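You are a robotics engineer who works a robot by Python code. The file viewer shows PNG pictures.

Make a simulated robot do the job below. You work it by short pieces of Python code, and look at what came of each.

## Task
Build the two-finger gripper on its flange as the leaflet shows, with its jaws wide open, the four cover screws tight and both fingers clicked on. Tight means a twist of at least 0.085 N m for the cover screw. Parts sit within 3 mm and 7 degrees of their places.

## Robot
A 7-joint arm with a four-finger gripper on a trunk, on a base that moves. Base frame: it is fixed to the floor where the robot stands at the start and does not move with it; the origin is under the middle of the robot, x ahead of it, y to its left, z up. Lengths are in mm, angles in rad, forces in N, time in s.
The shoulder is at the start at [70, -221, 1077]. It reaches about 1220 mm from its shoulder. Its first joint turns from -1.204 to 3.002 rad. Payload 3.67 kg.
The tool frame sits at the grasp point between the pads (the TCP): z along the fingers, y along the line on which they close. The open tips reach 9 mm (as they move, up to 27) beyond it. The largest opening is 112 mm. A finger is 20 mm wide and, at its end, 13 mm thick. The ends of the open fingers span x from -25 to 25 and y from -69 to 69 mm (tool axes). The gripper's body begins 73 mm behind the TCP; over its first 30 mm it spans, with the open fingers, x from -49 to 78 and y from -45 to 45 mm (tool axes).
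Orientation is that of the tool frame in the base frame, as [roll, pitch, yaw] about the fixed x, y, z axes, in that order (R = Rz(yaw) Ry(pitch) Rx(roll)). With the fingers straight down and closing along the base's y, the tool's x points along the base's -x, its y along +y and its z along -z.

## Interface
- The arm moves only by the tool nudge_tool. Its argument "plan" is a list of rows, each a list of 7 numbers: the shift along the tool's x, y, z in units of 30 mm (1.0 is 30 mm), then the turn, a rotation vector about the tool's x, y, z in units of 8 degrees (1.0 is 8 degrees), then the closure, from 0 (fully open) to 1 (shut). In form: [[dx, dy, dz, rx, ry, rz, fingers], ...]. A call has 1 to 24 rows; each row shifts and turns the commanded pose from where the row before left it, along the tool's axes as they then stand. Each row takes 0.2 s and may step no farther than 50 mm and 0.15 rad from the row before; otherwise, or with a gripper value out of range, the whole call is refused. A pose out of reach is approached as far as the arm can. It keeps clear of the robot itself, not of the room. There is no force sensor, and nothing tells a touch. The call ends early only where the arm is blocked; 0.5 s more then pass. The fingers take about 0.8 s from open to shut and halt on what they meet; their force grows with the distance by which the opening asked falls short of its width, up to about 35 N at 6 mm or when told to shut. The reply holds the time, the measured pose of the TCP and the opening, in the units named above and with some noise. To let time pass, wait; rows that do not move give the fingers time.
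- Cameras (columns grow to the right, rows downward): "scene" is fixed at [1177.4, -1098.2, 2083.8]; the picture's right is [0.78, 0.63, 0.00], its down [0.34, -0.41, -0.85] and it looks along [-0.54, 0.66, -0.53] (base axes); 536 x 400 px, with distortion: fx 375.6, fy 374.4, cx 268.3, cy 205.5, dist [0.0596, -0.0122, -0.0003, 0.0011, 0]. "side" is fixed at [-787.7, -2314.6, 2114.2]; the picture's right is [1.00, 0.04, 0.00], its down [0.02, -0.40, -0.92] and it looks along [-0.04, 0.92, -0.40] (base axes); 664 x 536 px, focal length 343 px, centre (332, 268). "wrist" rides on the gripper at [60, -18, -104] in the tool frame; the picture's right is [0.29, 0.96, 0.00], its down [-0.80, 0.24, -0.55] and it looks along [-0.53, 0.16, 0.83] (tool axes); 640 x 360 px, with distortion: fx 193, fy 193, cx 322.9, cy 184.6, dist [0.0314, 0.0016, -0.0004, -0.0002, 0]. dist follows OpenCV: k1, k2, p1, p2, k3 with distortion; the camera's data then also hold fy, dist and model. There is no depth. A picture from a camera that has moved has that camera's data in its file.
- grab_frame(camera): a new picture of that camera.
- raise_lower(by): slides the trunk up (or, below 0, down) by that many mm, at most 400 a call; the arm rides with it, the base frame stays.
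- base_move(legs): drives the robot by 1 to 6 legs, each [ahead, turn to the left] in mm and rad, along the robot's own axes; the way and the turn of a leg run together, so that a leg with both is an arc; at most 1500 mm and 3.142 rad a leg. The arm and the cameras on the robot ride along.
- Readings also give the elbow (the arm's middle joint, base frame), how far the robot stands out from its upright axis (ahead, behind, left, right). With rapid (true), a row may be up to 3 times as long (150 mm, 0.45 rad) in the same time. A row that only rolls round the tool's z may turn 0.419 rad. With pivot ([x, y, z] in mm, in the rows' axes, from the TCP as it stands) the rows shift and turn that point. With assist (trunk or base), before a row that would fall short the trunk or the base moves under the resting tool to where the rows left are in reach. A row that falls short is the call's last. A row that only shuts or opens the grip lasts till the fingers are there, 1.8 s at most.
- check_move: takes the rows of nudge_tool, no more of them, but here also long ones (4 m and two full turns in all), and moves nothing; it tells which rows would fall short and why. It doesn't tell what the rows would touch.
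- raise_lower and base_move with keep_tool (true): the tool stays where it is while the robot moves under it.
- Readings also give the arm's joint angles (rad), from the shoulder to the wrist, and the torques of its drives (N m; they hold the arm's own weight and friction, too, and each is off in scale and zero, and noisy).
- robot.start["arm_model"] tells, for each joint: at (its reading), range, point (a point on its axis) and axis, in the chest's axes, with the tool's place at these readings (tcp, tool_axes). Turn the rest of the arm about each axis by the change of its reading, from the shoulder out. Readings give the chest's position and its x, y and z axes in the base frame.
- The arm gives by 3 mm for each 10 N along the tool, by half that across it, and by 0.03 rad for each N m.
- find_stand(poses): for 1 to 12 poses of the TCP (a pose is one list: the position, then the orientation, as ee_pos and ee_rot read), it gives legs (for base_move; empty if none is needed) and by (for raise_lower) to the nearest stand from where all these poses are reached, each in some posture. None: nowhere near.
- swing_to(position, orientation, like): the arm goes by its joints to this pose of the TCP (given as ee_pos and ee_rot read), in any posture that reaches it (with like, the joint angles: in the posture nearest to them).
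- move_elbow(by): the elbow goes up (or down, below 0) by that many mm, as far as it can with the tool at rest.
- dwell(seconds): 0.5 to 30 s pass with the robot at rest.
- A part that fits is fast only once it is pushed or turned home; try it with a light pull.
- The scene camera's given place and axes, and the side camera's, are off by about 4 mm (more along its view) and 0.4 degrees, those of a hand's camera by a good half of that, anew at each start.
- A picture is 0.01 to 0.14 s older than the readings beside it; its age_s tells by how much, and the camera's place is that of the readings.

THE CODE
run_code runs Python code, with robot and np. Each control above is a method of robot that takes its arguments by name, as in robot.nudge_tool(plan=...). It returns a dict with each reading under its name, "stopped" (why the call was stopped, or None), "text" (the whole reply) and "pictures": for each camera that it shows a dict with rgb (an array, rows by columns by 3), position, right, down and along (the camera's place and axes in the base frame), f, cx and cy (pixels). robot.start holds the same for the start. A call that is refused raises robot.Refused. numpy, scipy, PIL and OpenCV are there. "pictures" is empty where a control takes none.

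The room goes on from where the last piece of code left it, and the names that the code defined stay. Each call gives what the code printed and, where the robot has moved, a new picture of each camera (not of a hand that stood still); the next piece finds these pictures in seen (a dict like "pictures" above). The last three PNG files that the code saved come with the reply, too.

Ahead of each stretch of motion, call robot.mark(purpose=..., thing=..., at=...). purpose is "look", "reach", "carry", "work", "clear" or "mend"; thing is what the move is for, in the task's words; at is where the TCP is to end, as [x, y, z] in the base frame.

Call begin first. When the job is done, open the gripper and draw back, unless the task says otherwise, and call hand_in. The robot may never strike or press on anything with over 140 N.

Request:
begin()

```text
The code runs in /workdir/runs/start0.
time_s: 0.0
ee_pos: [291.4, 330.7, 1144.0]
ee_rot: [-3.14, -0.001, 3.141]
gripper_width: 111.8
joint angles: [2.122, -0.161, 1.831, 1.85, 2.135, 1.562, -1.061]
joint torques: [46.67, 5.61, 9.64, -16.1, -0.12, -0.32, 0.08]
elbow: [497.3, -106.6, 1352.1]
trunk travel left (down, up): [-525.0, 315.0]
robot x, y, heading: [0.6, 0.3, 0.001]
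stands out: [595.0, 280.0, 409.0, 300.0]
chest position: [-0.2, -1.0, 1076.0]
chest axes: [[1.0, 0.0, -0.0001], [0.0, 1.0, 0.0], [0.0001, 0.0, 1.0]]
at 0 s; pictures: scene, wrist, side
```

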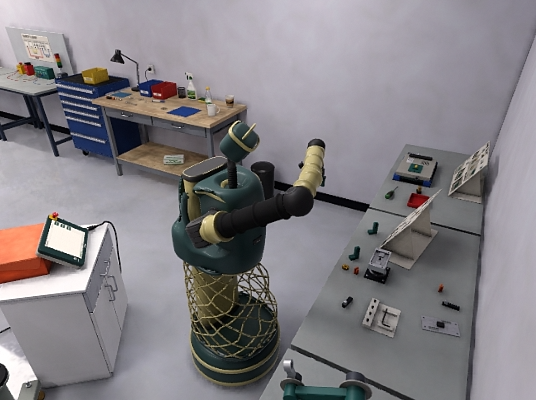

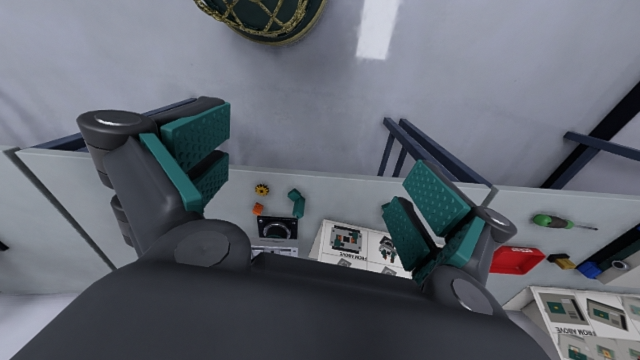

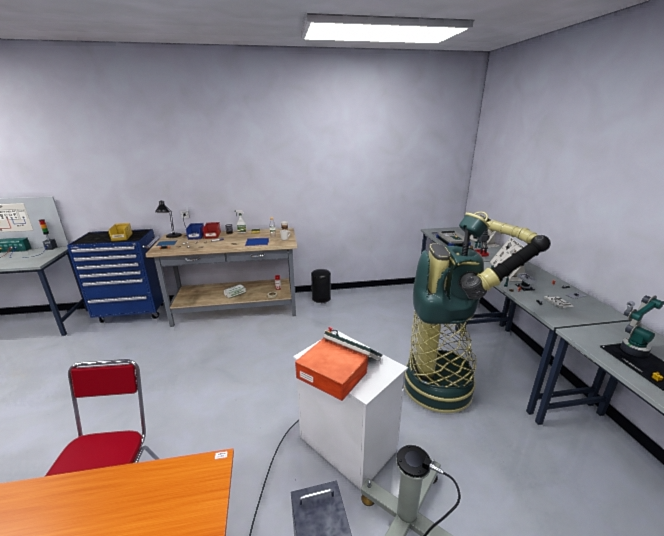

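```python
import numpy as np, cv2
from PIL import Image
s=robot.start
print(s.keys())
for k,v in s.items():
    if k not in('pictures','text'): print(k,v)
for k,p in s['pictures'].items():
    print(k,{a:b for a,b in p.items() if a!='rgb'})
def crop(img,box,sc,name):
    x0,y0,x1,y1=box
    im=Image.fromarray(img[y0:y1,x0:x1]).resize(((x1-x0)*sc,(y1-y0)*sc),Image.BICUBIC); im.save(name)
crop(s['pictures']['scene']['rgb'],(320,130,500,370),5,'a.png')
crop(s['pictures']['wrist']['rgb'],(220,160,460,290),5,'b.png')
```

```text
dict_keys(['stopped', 'text', 'time_s', 'ee_pos', 'ee_rot', 'gripper_width', 'joint angles', 'joint torques', 'elbow', 'trunk travel left (down, up)', 'robot x, y, heading', 'stands out', 'chest position', 'chest axes', 'pictures', 'arm_model'])
stopped None
time_s 0.0
ee_pos [291.4, 330.7, 1144.0]
ee_rot [-3.14, -0.001, 3.141]
gripper_width 111.8
joint angles [2.122, -0.161, 1.831, 1.85, 2.135, 1.562, -1.061]
joint torques [46.67, 5.61, 9.64, -16.1, -0.12, -0.32, 0.08]
elbow [497.3, -106.6, 1352.1]
trunk travel left (down, up) [-525.0, 315.0]
robot x, y, heading [0.6, 0.3, 0.001]
stands out [595.0, 280.0, 409.0, 300.0]
chest position [-0.2, -1.0, 1076.0]
chest axes [[1.0, 0.0, -0.0001], [0.0, 1.0, 0.0], [0.0001, 0.0, 1.0]]
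arm_model {'at': [2.1218, -0.1604, 1.83085, 1.8497, 2.13506, 1.56137, -1.06151], 'range': [[-1.15192, 2.96706], [-0.40143, 2.56563], [-2.56563, 2.56563], [0.03491, 2.51327], [-2.86234, 2.86234], [-2.00713, 2.00713], [-3.00197, 3.00197]], 'point': [[69.8, -136.1, 0.1], [69.8, -221.5, 0.1], [201.0, -196.5, 80.7], [497.4, -103.5, 273.9], [449.5, 45.8, 292.0], [290.4, 330.8, 289.0], [290.4, 330.8, 234.0]], 'axis': [[0.0, -1.0, 0.0], [0.5236, 0.0, -0.8519], [0.841, 0.1597, 0.5169], [-0.4711, -0.2537, 0.8448], [-0.4873, 0.8732, -0.0095], [-0.8732, -0.4874, -0.0002], [0.0002, 0.0001, -1.0]], 'slides': [False, False, False, False, False, False, False], 'tcp': [290.5, 330.8, 67.5], 'tool_axes': [[-1.0, 0.0002, -0.0002], [0.0002, 1.0, 0.0001], [0.0002, 0.0001, -1.0]]}
scene {'position': array([ 1177.4, -1098.2,  2083.8]), 'right': array([0.7752, 0.6317, 0.    ]), 'down': array([ 0.3357, -0.412 , -0.8471]), 'along': array([-0.5351,  0.6567, -0.5314]), 'f': 375.6, 'cx': 268.3, 'cy': 205.5, 'fy': 374.4, 'dist': array([ 0.0596, -0.0122, -0.0003,  0.0011,  0.    ]), 'model': 'radial', 'age_s': 0.043}
wrist {'position': array([ 230.2,  314.4, 1248.4]), 'right': array([-2.882e-01,  9.576e-01,  1.000e-04]), 'down': array([0.7971, 0.2398, 0.5542]), 'along': array([ 0.5306,  0.1598, -0.8324]), 'f': 193.0, 'cx': 322.9, 'cy': 184.6, 'fy': 193.0, 'dist': array([ 0.0314,  0.0016, -0.0004, -0.0002,  0.    ]), 'model': 'radial', 'age_s': 0.04}
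side {'position': array([ -787.7, -2314.6,  2114.2]), 'right': array([0.999 , 0.0446, 0.    ]), 'down': array([ 0.0178, -0.3978, -0.9173]), 'along': array([-0.0409,  0.9164, -0.3982]), 'f': 342.9, 'cx': 332.0, 'cy': 268.0, 'age_s': 0.022}
at 0 s; pictures: a.png, b.png
```

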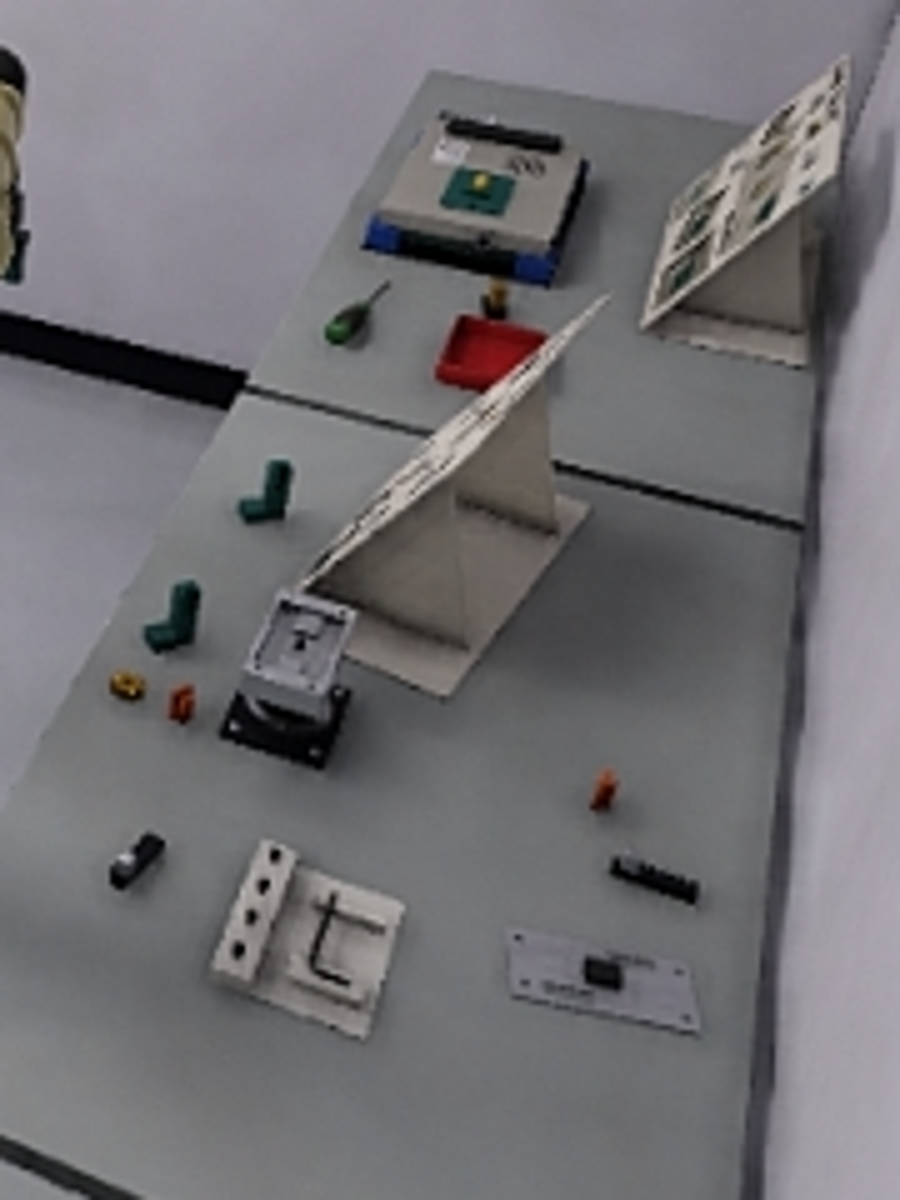

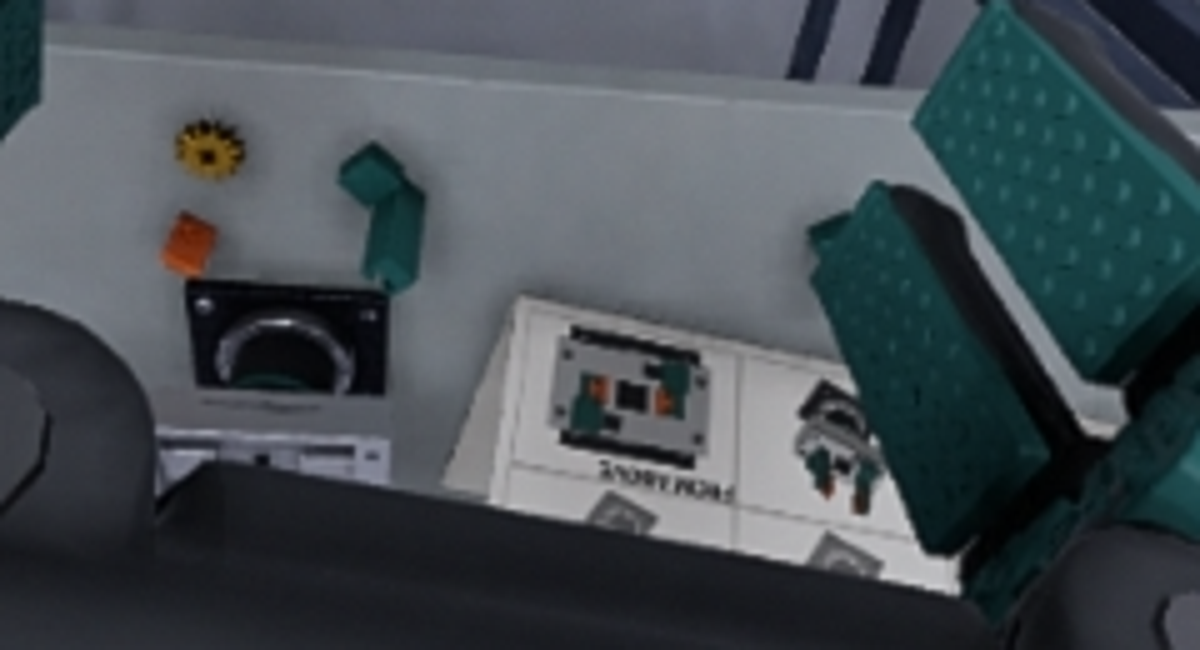

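```python
from scipy.spatial.transform import Rotation as Rot
from scipy.optimize import least_squares
import pickle, os
np.set_printoptions(precision=2,suppress=True,linewidth=160)
def Kd(p):
    return np.array([[p['f'],0,p['cx']],[0,p.get('fy',p['f']),p['cy']],[0,0,1.]]), np.array(p.get('dist',np.zeros(5)),float)
def Rc(p):
    M=np.array([p['right'],p['down'],p['along']],float)
    u,_,vt=np.linalg.svd(M); return u@vt
def proj(p,X):
    X=np.atleast_2d(np.array(X,float)); K,d=Kd(p)
    Xc=(X-np.array(p['position']))@Rc(p).T
    uv,_=cv2.projectPoints(Xc,np.zeros(3),np.zeros(3),K,d)
    return uv.reshape(-1,2)
def ray(p,uv):
    K,d=Kd(p)
    n=cv2.undistortPointsIter(np.array(uv,float).reshape(-1,1,2),K,d,None,None,(3,50,1e-9)).reshape(-1,2)
    v=np.c_[n,np.ones(len(n))]@Rc(p)
    return v/np.linalg.norm(v,axis=1,keepdims=True)
def onz(p,uv,z):
    v=ray(p,uv); o=np.array(p['position'],float)
    return o+v*((z-o[2])/v[:,2])[:,None]
def tri(obs):
    A=np.zeros((3,3));b=np.zeros(3)
    for p,uv in obs:
        v=ray(p,uv)[0];M=np.eye(3)-np.outer(v,v);A+=M;b+=M@np.array(p['position'])
    X=np.linalg.solve(A,b)
    return X,[np.round(proj(p,X)[0]-uv,1) for p,uv in obs]
S0=s['pictures']['scene'];W0=s['pictures']['wrist'];D0=s['pictures']['side']
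sc=lambda x,y:(320+x/5-.4,130+y/5-.4)
wc=lambda x,y:(220+x/5-.4,160+y/5-.4)
print('gear',tri([(S0,sc(127,683)),(W0,wc(209,153))]))
print('orange',tri([(S0,sc(181,702)),(W0,wc(190,243))]))
print('flange corner',tri([(S0,sc(222,733)),(W0,wc(187,282))]))
print('leaflet corner',tri([(S0,sc(300,586)),(W0,wc(520,295))]))
print('finger top',tri([(S0,sc(188,586)),(W0,wc(390,275))]))
print('edge',tri([(S0,sc(245,390)),(W0,(497,187))]))
```

```text
gear (array([567.39, 246.71, 828.  ]), [array([-1. ,  0.4]), array([0.9, 1.7])])
orange (array([625.96, 245.61, 836.62]), [array([-1. ,  0.5]), array([0.9, 1.7])])
flange corner (array([671.08, 245.17, 822.57]), [array([-1.1,  0.6]), array([1. , 1.8])])
leaflet corner (array([632.79, 451.87, 838.82]), [array([-4.5,  3.3]), array([4.5, 8.5])])
finger top (array([571.02, 352.77, 886.45]), [array([-0.9,  0.5]), array([1. , 1.8])])
edge (array([390.32, 875.45, 792.54]), [array([-0.3,  0.5]), array([1.2, 1. ])])
at 0 s; pictures: none, as the robot has not moved
```

```python
for n,(x,y),z in [('gear',(127,686),825),('orange1',(181,705),832),('finger1',(170,640),825),('finger2',(265,513),825),('rack1',(137,862),828),('rack2',(655,880),828),('orange2',(603,793),832),('cover',(603,980),825),('screw1',(275,855),845),('screw4',(238,950),845),('key',(315,965),840),('housing',(300,642),900),('leaf bl',(300,586),822),('leafbase r',(448,697),822),('leafbase far',(590,508),822),('edge1',(245,390),820),('edge2',(0,820),820),('back',(802,525),820),('back2',(750,1100),820)]:
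    print(n,onz(S0,sc(x,y),z)[0])
print(onz(W0,[wc(520,295),wc(950,380)],825))
print(onz(W0,[(20,150),(497,187),wc(45,50)],820))
crop(D0['rgb'],(420,190,664,340),5,'a.png')
crop(S0['rgb'],(330,225,470,345),8,'b.png')
```

```text
gear [570.48 251.55 825.  ]
orange1 [628.15 252.91 832.  ]
finger1 [569.33 342.17 825.  ]
finger2 [544.89 608.22 825.  ]
rack1 [694.31  47.27 828.  ]
rack2 [1048.63  316.53  828.  ]
orange2 [980.32 391.12 832.  ]
cover [1049.9   179.76  825.  ]
screw1 [789.56 116.13 845.  ]
screw4 [812.76  -1.39 845.  ]
key [866.87  29.17 840.  ]
housing [703.01 332.98 900.  ]
leaf bl [631.46 513.56 822.  ]
leafbase r [819.62 441.31 822.  ]
leafbase far [818.74 851.17 822.  ]
edge1 [406.05 839.85 820.  ]
edge2 [569.45  20.37 820.  ]
back [1006.22  967.81  820.  ]
back2 [1172.52  139.05  820.  ]
[[616.18 432.8  825.  ]
 [606.88 714.63 825.  ]]
[[ 609.6  -277.15  820.  ]
 [ 379.09  836.38  820.  ]
 [ 528.29  156.37  820.  ]]
at 0 s; pictures: a.png, b.png
```

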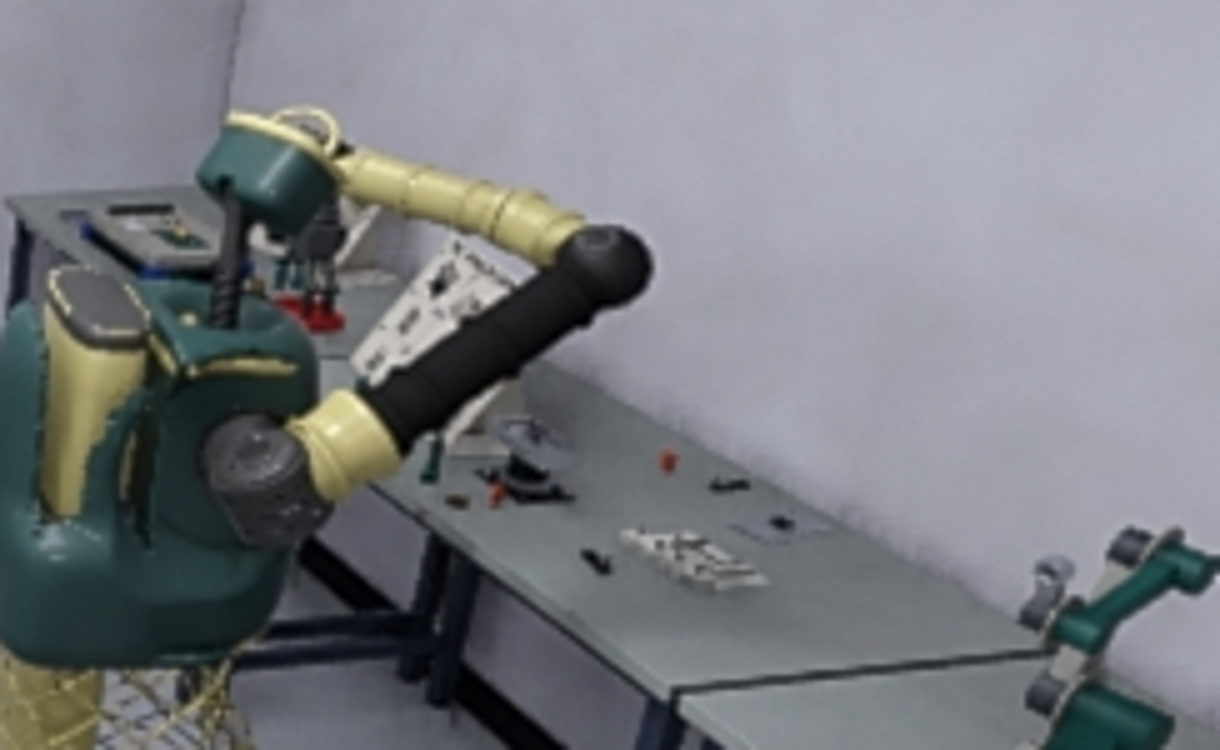

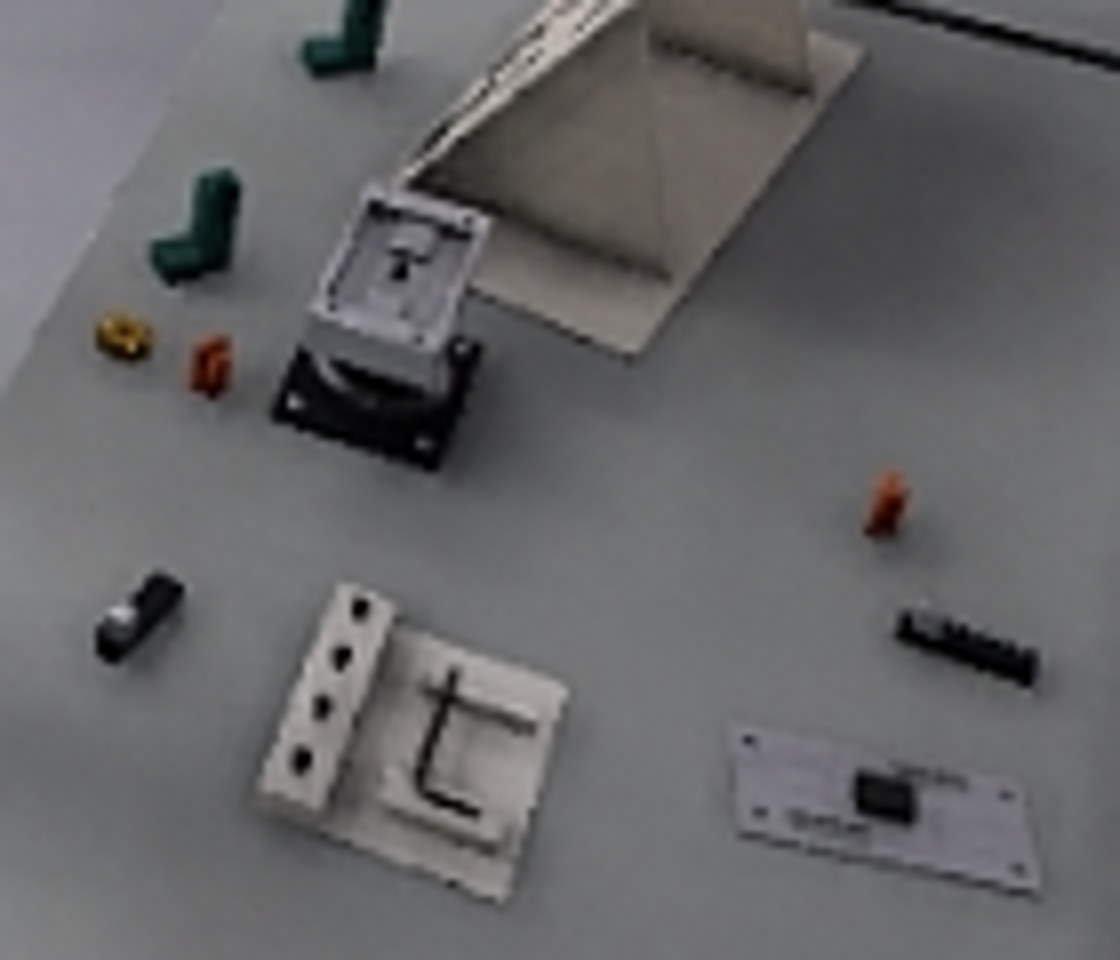

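```python
dc=lambda x,y:(420+x/5-.4,190+y/5-.4)
print('leaf top far',tri([(S0,sc(610,295)),(D0,dc(458,238))]))
print('leaf bot far',tri([(S0,sc(430,437)),(D0,dc(350,360))]))
AM=s['arm_model']
q0=np.array(AM['at']);PT=np.array(AM['point']);AX=np.array(AM['axis']);AX/=np.linalg.norm(AX,axis=1,keepdims=True)
RG=np.array(AM['range']);T0=np.eye(4);T0[:3,:3]=np.array(AM['tool_axes']).T;T0[:3,3]=AM['tcp']
def fkc(q,full=False):
    T=np.eye(4);pts=[];axs=[]
    for i in range(7):
        pts.append(T[:3,:3]@PT[i]+T[:3,3]);axs.append(T[:3,:3]@AX[i])
        R=Rot.from_rotvec(AX[i]*(q[i]-q0[i])).as_matrix();M=np.eye(4);M[:3,:3]=R;M[:3,3]=PT[i]-R@PT[i];T=T@M
    return (T@T0,np.array(pts),np.array(axs)) if full else T@T0
def chestT(x,y,h,z=1076):
    T=np.eye(4);T[:3,:3]=Rot.from_euler('z',h).as_matrix();T[:3,3]=[x,y,z];return T
def ik(Tw,C,qs,it=60):
    Tt=np.linalg.inv(C)@Tw;q=np.array(qs,float)
    for _ in range(it):
        T,p,a=fkc(q,True)
        e=np.r_[(Tt[:3,3]-T[:3,3])/300,Rot.from_matrix(Tt[:3,:3]@T[:3,:3].T).as_rotvec()]
        if np.linalg.norm(e)<1e-4:break
        J=np.vstack([np.cross(a,T[:3,3]-p).T/300,a.T])
        dq=J.T@np.linalg.solve(J@J.T+1e-3*np.eye(6),e)
        dq*=min(1,.3/np.abs(dq).max());q=np.clip(q+dq,RG[:,0],RG[:,1])
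    return q,np.linalg.norm(e),(C[:3,:3]@p[3]+C[:3,3])
def Rdown(psi):
    # fingers down; psi=0 is the start orientation (tool x = -base x, tool y=+base y)
    return Rot.from_euler('z',psi).as_matrix()@np.diag([-1.,1,-1])
def TT(p,R):
    T=np.eye(4);T[:3,:3]=R;T[:3,3]=p;return T
pts={'gear':(567,247,835),'f2':(545,608,860),'r1':(694,47,835),'r2':(1048,316,835),'o2':(980,391,835),'cov':(1050,180,835),'s4':(812,0,850),'H':(705,310,910),'Hup':(705,310,1030)}
for st in [(0,0,0),(150,60,0.6),(140,80,0.9),(120,200,0.5),(130,130,.7)]:
    print(st);C=chestT(*st)
    for n,p in pts.items():
        q,e,el=ik(TT(p,Rdown(0)),C,q0);print('  ',n,q,round(e,3),el.round())
```

```text
leaf top far (array([ 775.5 ,  861.73, 1082.34]), [array([ 0.1, -0.6]), array([0.1, 0.4])])
leaf bot far (array([625.3 , 876.6 , 824.92]), [array([ 0. , -0.2]), array([0. , 0.1])])
(0, 0, 0)
   gear [ 1.73  0.08  1.38  1.79  1.69  1.37 -1.45] 0.0 [ 586. -225. 1150.]
   f2 [ 1.6  -0.4   1.55  0.9   1.62  1.55 -1.62] 0.726 [ 534.   15. 1090.]
   r1 [ 1.67  0.44  1.41  1.8   1.63  1.44 -1.79] 0.0 [ 554. -409. 1118.]
   r2 [ 1.58 -0.27  1.43  0.33  1.74  1.5  -2.46] 0.472 [ 534.   15. 1063.]
   o2 [ 1.58 -0.28  1.42  0.33  1.74  1.51 -2.36] 0.696 [ 534.   15. 1063.]
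   cov [ 1.55 -0.37  1.43  0.03  1.71  1.54 -2.73] 0.197 [ 568.  -68. 1073.]
   s4 [ 1.65  0.43  1.45  1.52  1.65  1.48 -2.06] 0.0 [ 556. -406. 1111.]
   H [ 1.74 -0.06  1.47  1.34  1.76  1.5  -1.76] 0.0 [ 580. -154. 1159.]
   Hup [ 1.84 -0.07  1.57  1.28  1.84  1.63 -1.79] 0.0 [ 567. -150. 1215.]
(150, 60, 0.6)
   gear [ 1.81  0.75  1.27  2.46  1.58  1.35 -0.86] 0.0 [ 845. -132. 1162.]
   f2 [ 1.79  0.1   1.34  1.68  1.77  1.34 -1.01] 0.0 [ 763.  191. 1183.]
   r1 [ 1.72  1.4   1.35  2.5   1.53  1.51 -1.44] 0.0 [ 719. -433. 1087.]
   r2 [ 1.64  0.74  1.42  1.38  1.64  1.48 -1.92] 0.0 [ 852. -122. 1099.]
   o2 [ 1.66  0.64  1.4   1.43  1.66  1.46 -1.76] 0.0 [ 853.  -70. 1107.]
   cov [ 1.64  0.99  1.43  1.56  1.61  1.49 -1.98] 0.0 [ 828. -245. 1094.]
   s4 [ 1.69  1.49  1.44  2.28  1.57  1.55 -1.76] 0.0 [ 688. -465. 1080.]
   H [ 1.81  0.79  1.42  2.14  1.72  1.5  -1.21] 0.0 [ 842. -150. 1162.]
   Hup [ 1.89  0.78  1.57  2.08  1.88  1.65 -1.22] 0.0 [ 834. -151. 1201.]
(140, 80, 0.9)
   gear [ 1.83  1.21  1.22  2.51  1.53  1.44 -0.84] 0.23 [ 859. -134. 1120.]
   f2 [ 1.8   0.5   1.3   1.91  1.72  1.36 -0.88] 0.0 [ 816.  222. 1176.]
   r1 [ 1.72  1.95  1.39  2.51  1.51  1.6  -1.59] 0.161 [ 649. -434. 1046.]
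   r2 [ 1.66  1.21  1.41  1.56  1.6   1.5  -1.89] 0.0 [ 863. -127. 1090.]
   o2 [ 1.68  1.11  1.39  1.64  1.61  1.48 -1.72] 0.0 [ 873.  -76. 1097.]
   cov [ 1.67  1.45  1.43  1.7   1.58  1.52 -1.99] 0.0 [ 820. -242. 1080.]
   s4 [ 1.71  1.99  1.46  2.35  1.54  1.62 -1.88] 0.0 [ 631. -445. 1047.]
   H [ 1.82  1.24  1.43  2.31  1.69  1.58 -1.18] 0.0 [ 856. -147. 1121.]
   Hup [ 1.9   1.21  1.61  2.25  1.88  1.76 -1.17] 0.0 [ 856. -135. 1149.]
(120, 200, 0.5)
   gear [ 1.77  1.03  1.29  2.51  1.54  1.43 -1.1 ] 0.137 [ 751. -193. 1127.]
   f2 [ 1.81  0.25  1.34  1.95  1.73  1.33 -0.99] 0.0 [ 771.  197. 1189.]
   r1 [ 1.67  1.62  1.42  2.46  1.53  1.54 -1.8 ] 0.0 [ 549. -412. 1072.]
   r2 [ 1.63  0.82  1.43  1.41  1.63  1.49 -2.06] 0.0 [ 792.  -90. 1095.]
   o2 [ 1.65  0.75  1.41  1.52  1.63  1.47 -1.88] 0.0 [ 800.  -53. 1102.]
   cov [ 1.63  1.04  1.45  1.52  1.6   1.5  -2.16] 0.0 [ 752. -197. 1088.]
   s4 [ 1.65  1.6   1.48  2.19  1.56  1.56 -2.06] 0.0 [ 556. -408. 1075.]
   H [ 1.78  0.97  1.46  2.24  1.7   1.55 -1.38] 0.0 [ 762. -168. 1139.]
   Hup [ 1.86  0.95  1.63  2.18  1.88  1.71 -1.38] 0.0 [ 759. -162. 1173.]
(130, 130, 0.7)
   gear [ 1.81  1.08  1.26  2.51  1.54  1.42 -0.94] 0.168 [ 818. -160. 1129.]
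   f2 [ 1.81  0.35  1.32  1.9   1.73  1.34 -0.94] 0.0 [ 794.  209. 1184.]
   r1 [ 1.69  1.75  1.4   2.51  1.52  1.56 -1.66] 0.04 [ 615. -428. 1063.]
   r2 [ 1.64  1.    1.42  1.49  1.62  1.49 -1.96] 0.0 [ 833. -113. 1094.]
   o2 [ 1.66  0.91  1.4   1.57  1.63  1.47 -1.79] 0.0 [ 842.  -68. 1101.]
   cov [ 1.64  1.23  1.44  1.61  1.59  1.51 -2.06] 0.0 [ 793. -226. 1086.]
   s4 [ 1.68  1.78  1.47  2.28  1.56  1.59 -1.94] 0.0 [ 605. -435. 1065.]
   H [ 1.8   1.08  1.44  2.27  1.7   1.56 -1.26] 0.0 [ 818. -158. 1134.]
   Hup [ 1.88  1.06  1.61  2.21  1.88  1.73 -1.26] 0.0 [ 815. -151. 1166.]
at 0 s; pictures: none, as the robot has not moved
```

```python
LOG=[];PICS={}
ST={'last':s,'g':0.0}
def pose_of(r):
    return np.array(r['ee_pos'],float),Rot.from_euler('xyz',r['ee_rot']).as_matrix()
def brief(r):
    p,R=pose_of(r)
    print('t',r['time_s'],'pos',p,'rot',r['ee_rot'],'w',r['gripper_width'],'stop',r['stopped'],'q',r['joint angles'],'tq',r['joint torques'])
def rows_for(p0,R0,wps,g0,step=42.,astep=0.135):
    # wps: (pos,R,grip[,step]); straight legs, grip goes along
    rows=[];p,R,g=np.array(p0,float),R0,g0
    for w in wps:
        p1,R1,g1=np.array(w[0],float),w[1],w[2]; st=w[3] if len(w)>3 else step
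        if R1 is None:R1=R
        if g1 is None:g1=g
        rv=Rot.from_matrix(R.T@R1).as_rotvec()
        n=max(1,int(np.ceil(max(np.linalg.norm(p1-p)/st,np.linalg.norm(rv)/astep)-1e-6)))
        Rk=R
        for k in range(n):
            d=Rk.T@((p1-p)/n)
            rows.append([*map(float,d/30),*map(float,rv/n/np.radians(8)),float(np.clip(g+(g1-g)*(k+1)/n,0,1))])
            Rk=Rk@Rot.from_rotvec(rv/n).as_matrix()
        p,R,g=p1,R1,g1
    return rows,p,R,g
def sync(r):
    ST['p'],ST['R']=pose_of(r);ST['last']=r
def go(wps,check=False,**kw):
    rows,p,R,g=rows_for(ST['p'],ST['R'],wps,ST['g'],**kw)
    if check:
        print(len(rows),robot.check_move(plan=rows[:24])['text']);return
    for i in range(0,len(rows),24):
        r=robot.nudge_tool(plan=rows[i:i+24]);LOG.append(r);ST['last']=r
        if r['stopped']:
            print('STOPPED',r['text']);sync(r);ST['g']=rows[min(i+23,len(rows)-1)][6];return r
    ST['p'],ST['R'],ST['g']=p,R,g
    pm,Rm=pose_of(r)
    print(len(rows),'rows; err',pm-p,'rot err',Rot.from_matrix(Rm@R.T).as_rotvec()*57.3);brief(r)
    return r
camR_t=np.array([[0.2882,0.9576,0],[-0.7971,0.2398,-0.5542],[-0.5306,0.1598,0.8324]])
p_,R_=pose_of(s)
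camR_t=Rc(W0)@R_; camp_t=R_.T@(W0['position']-p_);print(camR_t,camp_t)
def tool_from_cam(pos,along,right):
    a=np.array(along,float);a/=np.linalg.norm(a);r=np.array(right,float);r-=a*(a@r);r/=np.linalg.norm(r);d=np.cross(a,r)
    R=np.array([r,d,a]).T@camR_t
    return np.array(pos)-R@camp_t,R
robot.mark(purpose='reach',thing='bench with the gripper parts',at=[189,466,1144])
r=robot.base_move(legs=[[120,0.55]]);print(r['text']);sync(r)
pL,RL=tool_from_cam((455,640,1110),(np.cos(.28),0,-np.sin(.28)),(0,1,0));print(pL,RL)
go([(pL,RL,0)],check=True)
```

```text
[[ 0.29  0.96 -0.  ]
 [-0.8   0.24 -0.56]
 [-0.53  0.16  0.83]] [  61.29  -16.5  -104.31]
time_s: 2.0
ee_pos: [192.1, 467.0, 1144.5]
ee_rot: [-3.141, 0.001, -2.594]
gripper_width: 111.8
joint angles: [2.122, -0.161, 1.831, 1.848, 2.135, 1.562, -1.063]
joint torques: [44.98, 6.16, 8.57, -15.88, -0.23, -0.32, 0.19]
elbow: [593.7, 205.0, 1350.7]
trunk travel left (down, up): [-525.0, 315.0]
robot x, y, heading: [112.0, 33.8, 0.548]
stands out: [595.0, 280.0, 409.0, 300.0]
chest position: [115.2, 32.2, 1076.1]
chest axes: [[0.853, 0.522, 0.0001], [-0.522, 0.853, 0.0004], [0.0001, -0.0005, 1.0]]
[ 570.8   637.96 1071.33] [[-0.73  0.22  0.65]
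 [ 0.29  0.96 -0.  ]
 [-0.62  0.19 -0.76]]
11 every row is in reach
at 2 s; pictures: scene, wrist, side
```

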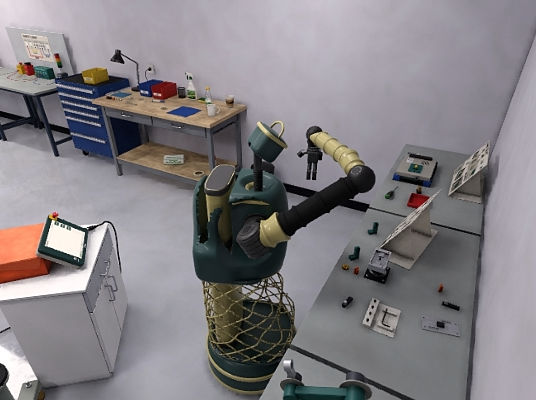

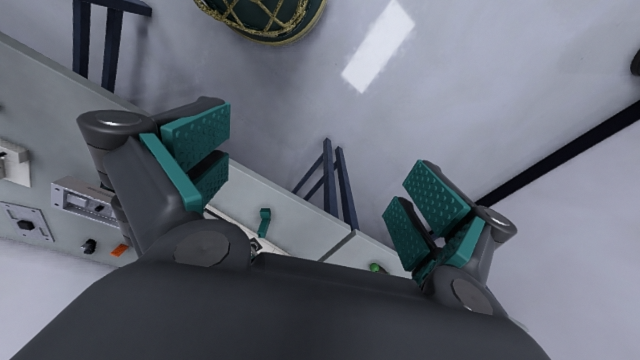

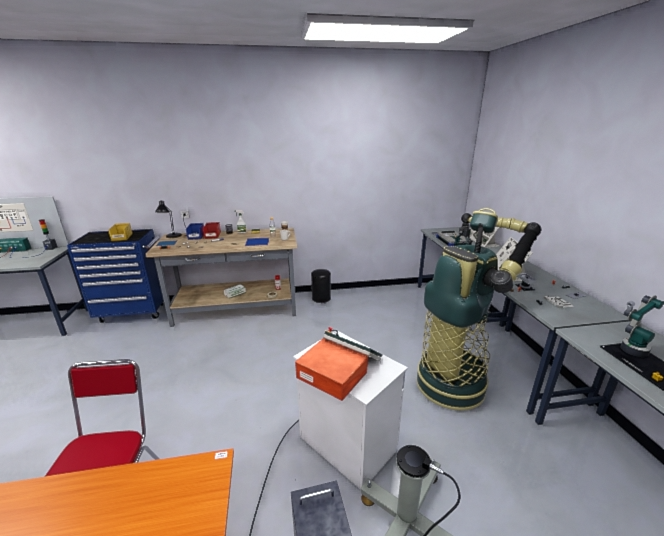

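```python
PICS['w_base']=seen['wrist']
robot.mark(purpose='look',thing='leaflet',at=list(map(float,pL)))
r=go([(pL,RL,0)])
def grab(n=4,cam='wrist',name=None):
    rs=[robot.grab_frame(camera=cam) for _ in range(n)]
    p=dict(rs[-1]['pictures'][cam])
    p['rgb']=np.mean([x['pictures'][cam]['rgb'].astype(float) for x in rs],0).round().astype(np.uint8)
    for k in('position','right','down','along'):p[k]=np.mean([x['pictures'][cam][k] for x in rs],0)
    if 'ee_pos' in rs[-1]:
        p['ee']=np.mean([x['ee_pos'] for x in rs],0);p['eR']=Rot.from_euler('xyz',[x['ee_rot'] for x in rs]).mean().as_matrix()
        p['w']=np.mean([x['gripper_width'] for x in rs]);p['q']=np.mean([x['joint angles'] for x in rs],0);p['tq']=np.mean([x['joint torques'] for x in rs],0)
    if name:PICS[name]=p
    return p
P=grab(6,name='leaf1');print(P.keys())
def rect(p,o,u,v,W,H,sc_,name=None):
    # plane picture: origin o (top-left), unit axes u (right), v (down), size in mm
    gx,gy=np.meshgrid((np.arange(int(W*sc_))+.5)/sc_,(np.arange(int(H*sc_))+.5)/sc_)
    X=np.array(o,float)+gx.reshape(-1,1)*np.array(u,float)+gy.reshape(-1,1)*np.array(v,float)
    Xc=(X-np.array(p['position']))@Rc(p).T;K,d=Kd(p)
    z=np.maximum(Xc[:,2],1e-3);x=Xc[:,0]/z;y=Xc[:,1]/z;r2=np.minimum(x*x+y*y,20);f=1+d[0]*r2+d[1]*r2*r2
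    xd=x*f+2*d[2]*x*y+d[3]*(r2+2*x*x);yd=y*f+d[2]*(r2+2*y*y)+2*d[3]*x*y
    mx=(K[0,0]*xd+K[0,2]).reshape(gx.shape).astype(np.float32);my=(K[1,1]*yd+K[1,2]).reshape(gx.shape).astype(np.float32)
    im=cv2.remap(p['rgb'],mx,my,cv2.INTER_CUBIC)
    if name:Image.fromarray(im).save(name)
    return im
Image.fromarray(P['rgb'][0:260,140:500][::-1,::-1]).resize((1440,1040),Image.LANCZOS).save('a.png')
```

```text
11 rows; err [-3.2   0.04  0.27] rot err [0.2  0.22 0.06]
t 4.6 pos [ 567.6  638.  1071.6] rot [2.901, 0.662, 2.765] w 111.8 stop None q [2.185, -0.161, 1.25, 1.485, 1.614, 1.592, -0.77] tq [60.17, 6.41, 6.65, -17.78, -0.97, 0.09, 0.3]
dict_keys(['position', 'right', 'down', 'along', 'f', 'cx', 'cy', 'fy', 'dist', 'model', 'age_s', 'rgb'])
at 5 s; pictures: scene, wrist, side, a.png
```

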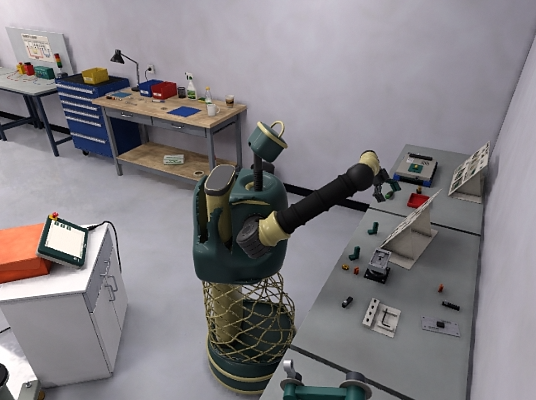

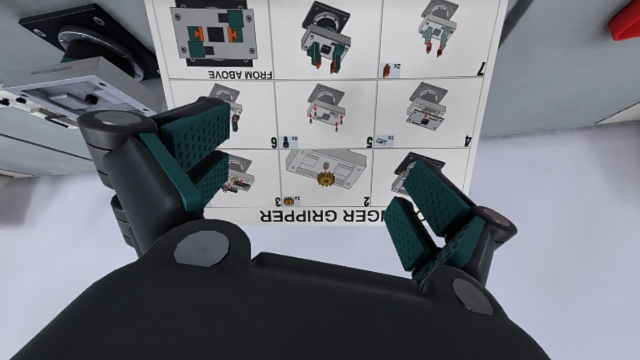

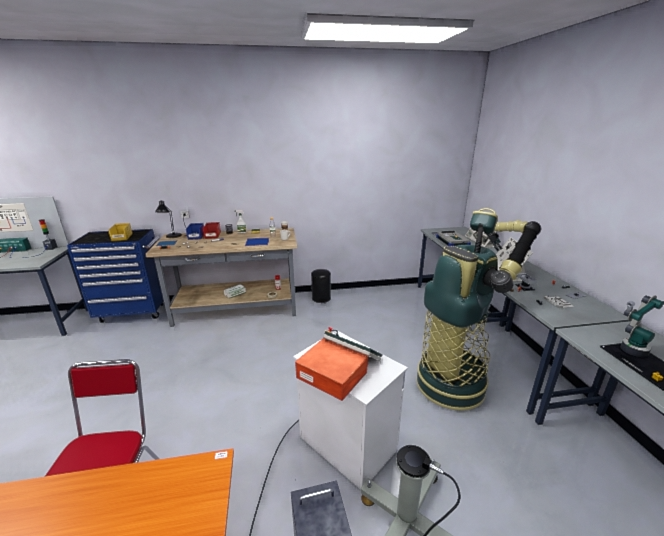

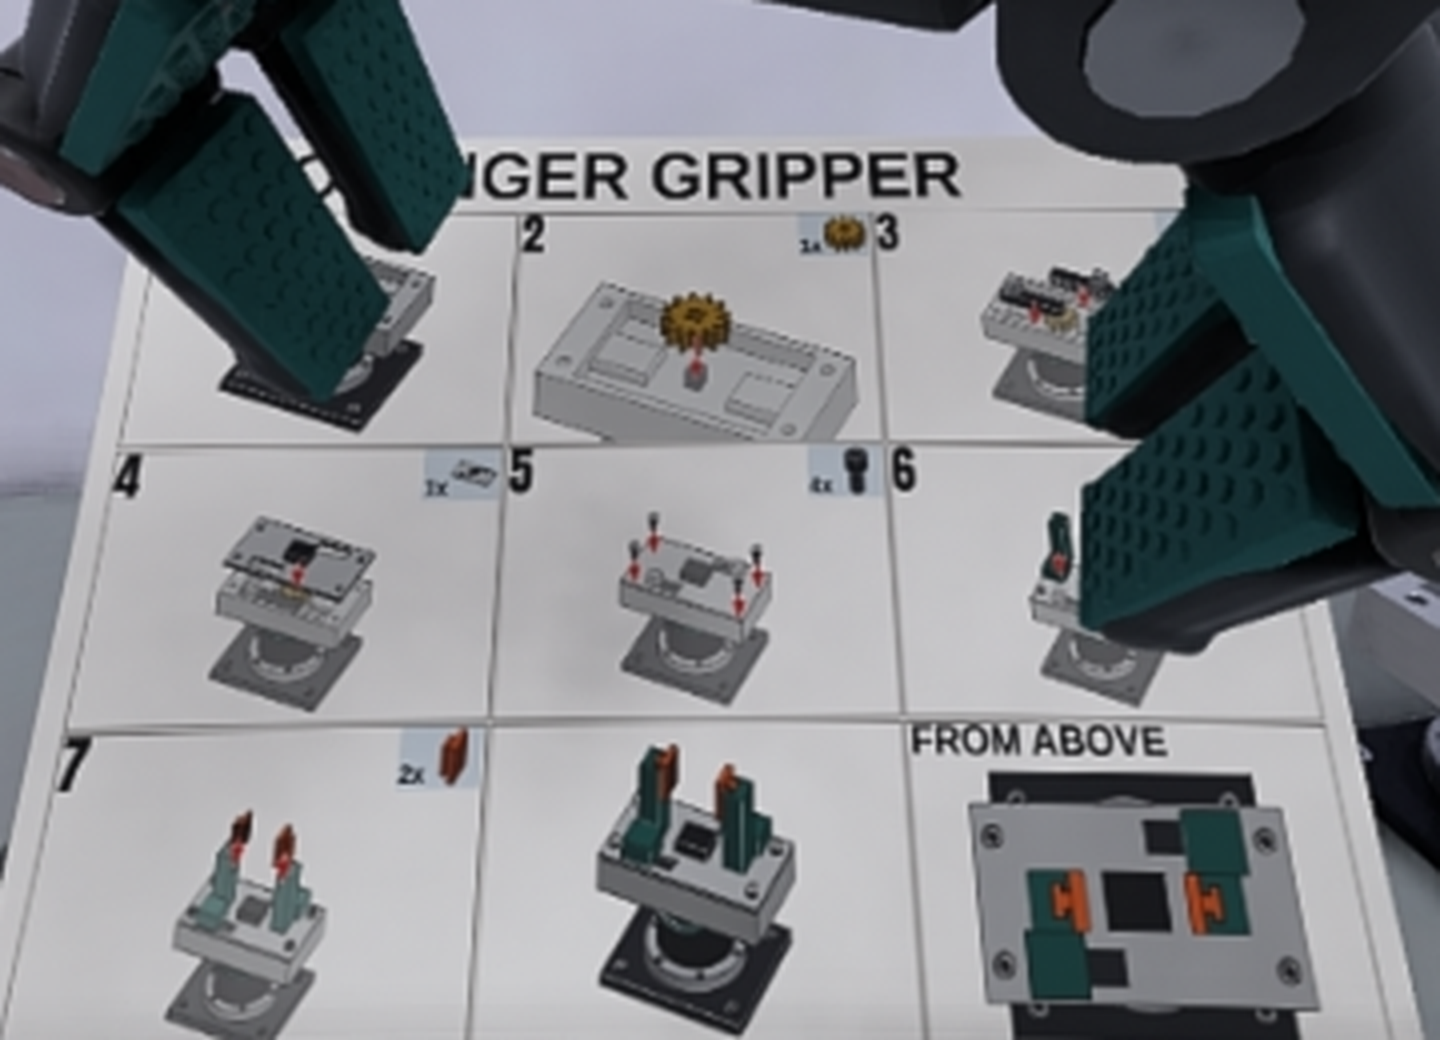

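```python
rs=[robot.grab_frame(camera='wrist') for _ in range(4)]
print(rs[0]['text'],rs[0].keys())
for x in rs:print(x['pictures']['wrist']['position'],x['pictures']['wrist']['along'])
lc=lambda x,y:(500-x/4-.5,260-y/4-.5)
# leaflet plane from W0 and leaf1
print(tri([(W0,wc(738,353)),(P,lc(925,1035))]))
print(tri([(W0,wc(736,508)),(P,lc(905,719))]))
print(tri([(W0,wc(510,463)),(P,lc(1324,724))]))
print(tri([(S0,sc(610,295)),(D0,dc(458,238))]), proj(P,[775.5,861.7,1082.3]))
o=np.array([775.5,861.7,1082.3]);v=np.array([625.3,876.6,824.9])-o;v/=np.linalg.norm(v)
print(v)
Image.fromarray(P['rgb'][0:90,160:380][::-1,::-1]).resize((1540,630),Image.LANCZOS).save('a.png')
Image.fromarray(P['rgb'][140:215,210:380][::-1,::-1]).resize((1360,600),Image.LANCZOS).save('b.png')
```

```text
taken dict_keys(['stopped', 'text', 'taken', 'pictures'])
[ 453.5  637.2 1110.4] [ 0.96  0.   -0.28]
[ 453.5  637.2 1110.4] [ 0.96  0.   -0.28]
[ 453.5  637.2 1110.4] [ 0.96  0.   -0.28]
[ 453.5  637.2 1110.4] [ 0.96  0.   -0.28]
(array([619.8 , 573.46, 830.9 ]), [array([-0.2,  0.3]), array([ 0.1, -1.3])])
(array([658.78, 573.83, 909.7 ]), [array([ 0.1, -0.4]), array([-0.,  1.])])
(array([660.33, 440.46, 908.29]), [array([ 0.1, -0.3]), array([0.2, 0.8])])
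(array([ 775.5 ,  861.73, 1082.34]), [array([ 0.1, -0.6]), array([0.1, 0.4])]) [[461.53 223.23]]
[-0.5   0.05 -0.86]
at 5 s; pictures: a.png, b.png
```

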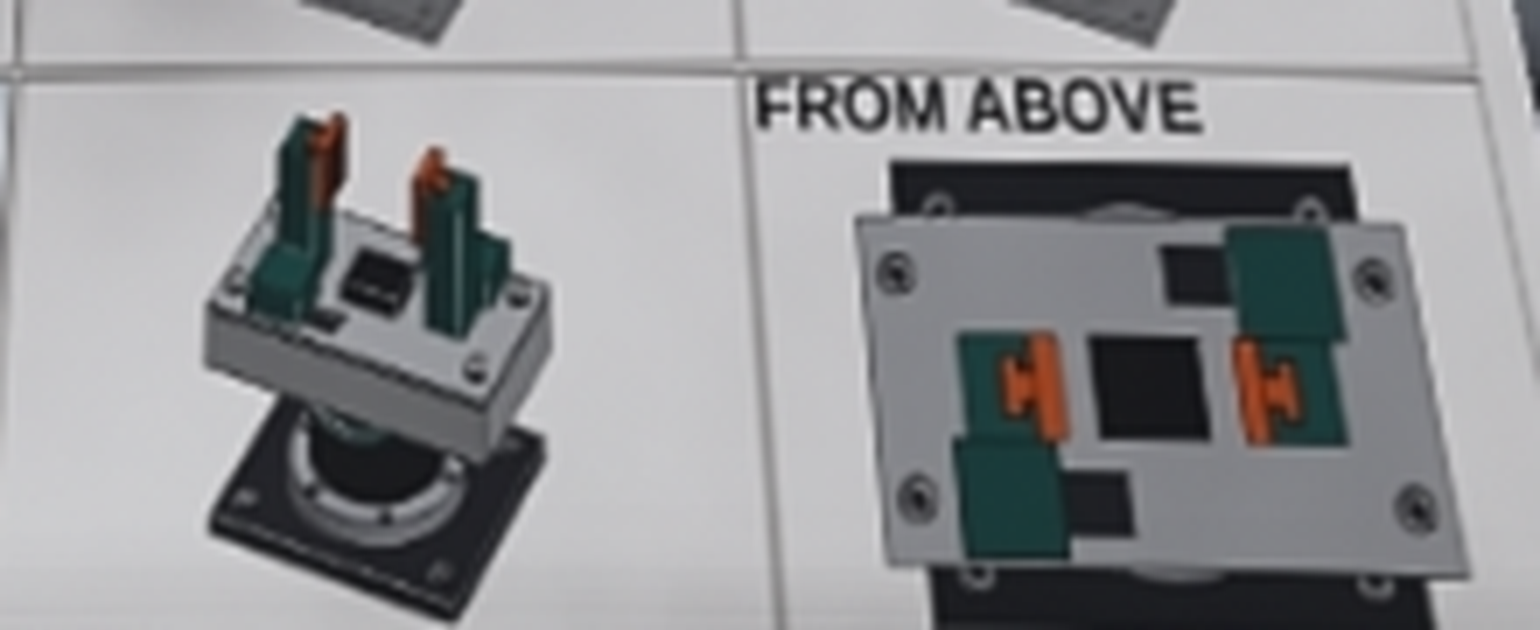

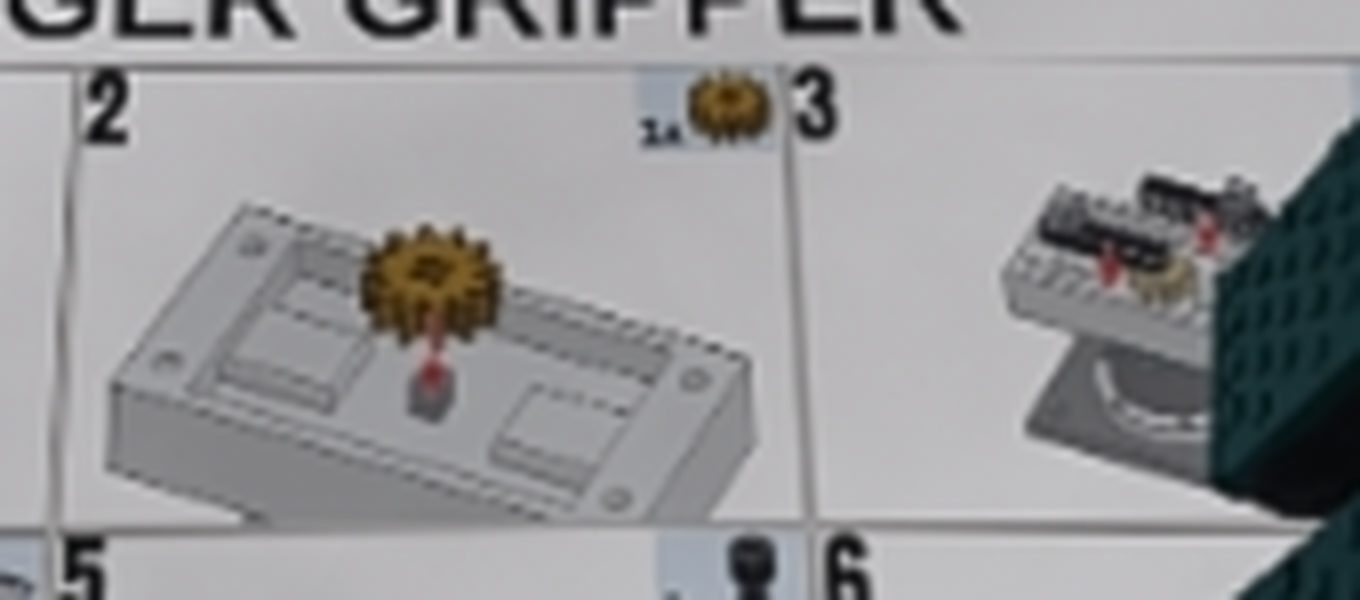

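```python
pL2,RL2=tool_from_cam((560,507,1106),(np.cos(.28),0,-np.sin(.28)),(0,1,0))
robot.mark(purpose='look',thing='leaflet',at=list(map(float,pL2)))
r=go([(pL2,RL2,0)])
P2=grab(6,name='leaf2')
Image.fromarray(P2['rgb'][0:220,230:420][::-1,::-1]).resize((190*6,220*6),Image.LANCZOS).save('a.png')
Image.fromarray(P2['rgb'][100:200,250:400][::-1,::-1]).resize((1500,1000),Image.LANCZOS).save('b.png')
```

```text
5 rows; err [-1.4  -0.66 -1.03] rot err [ 0.39 -0.04  0.39]
t 6.1 pos [ 674.4  504.3 1066.3] rot [2.895, 0.665, 2.767] w 111.8 stop None q [2.22, 0.143, 1.183, 1.784, 1.534, 1.527, -0.77] tq [61.32, 2.11, 8.07, -16.86, -0.88, 0.15, 0.09]
at 6 s; pictures: scene, wrist, side, a.png, b.png
```

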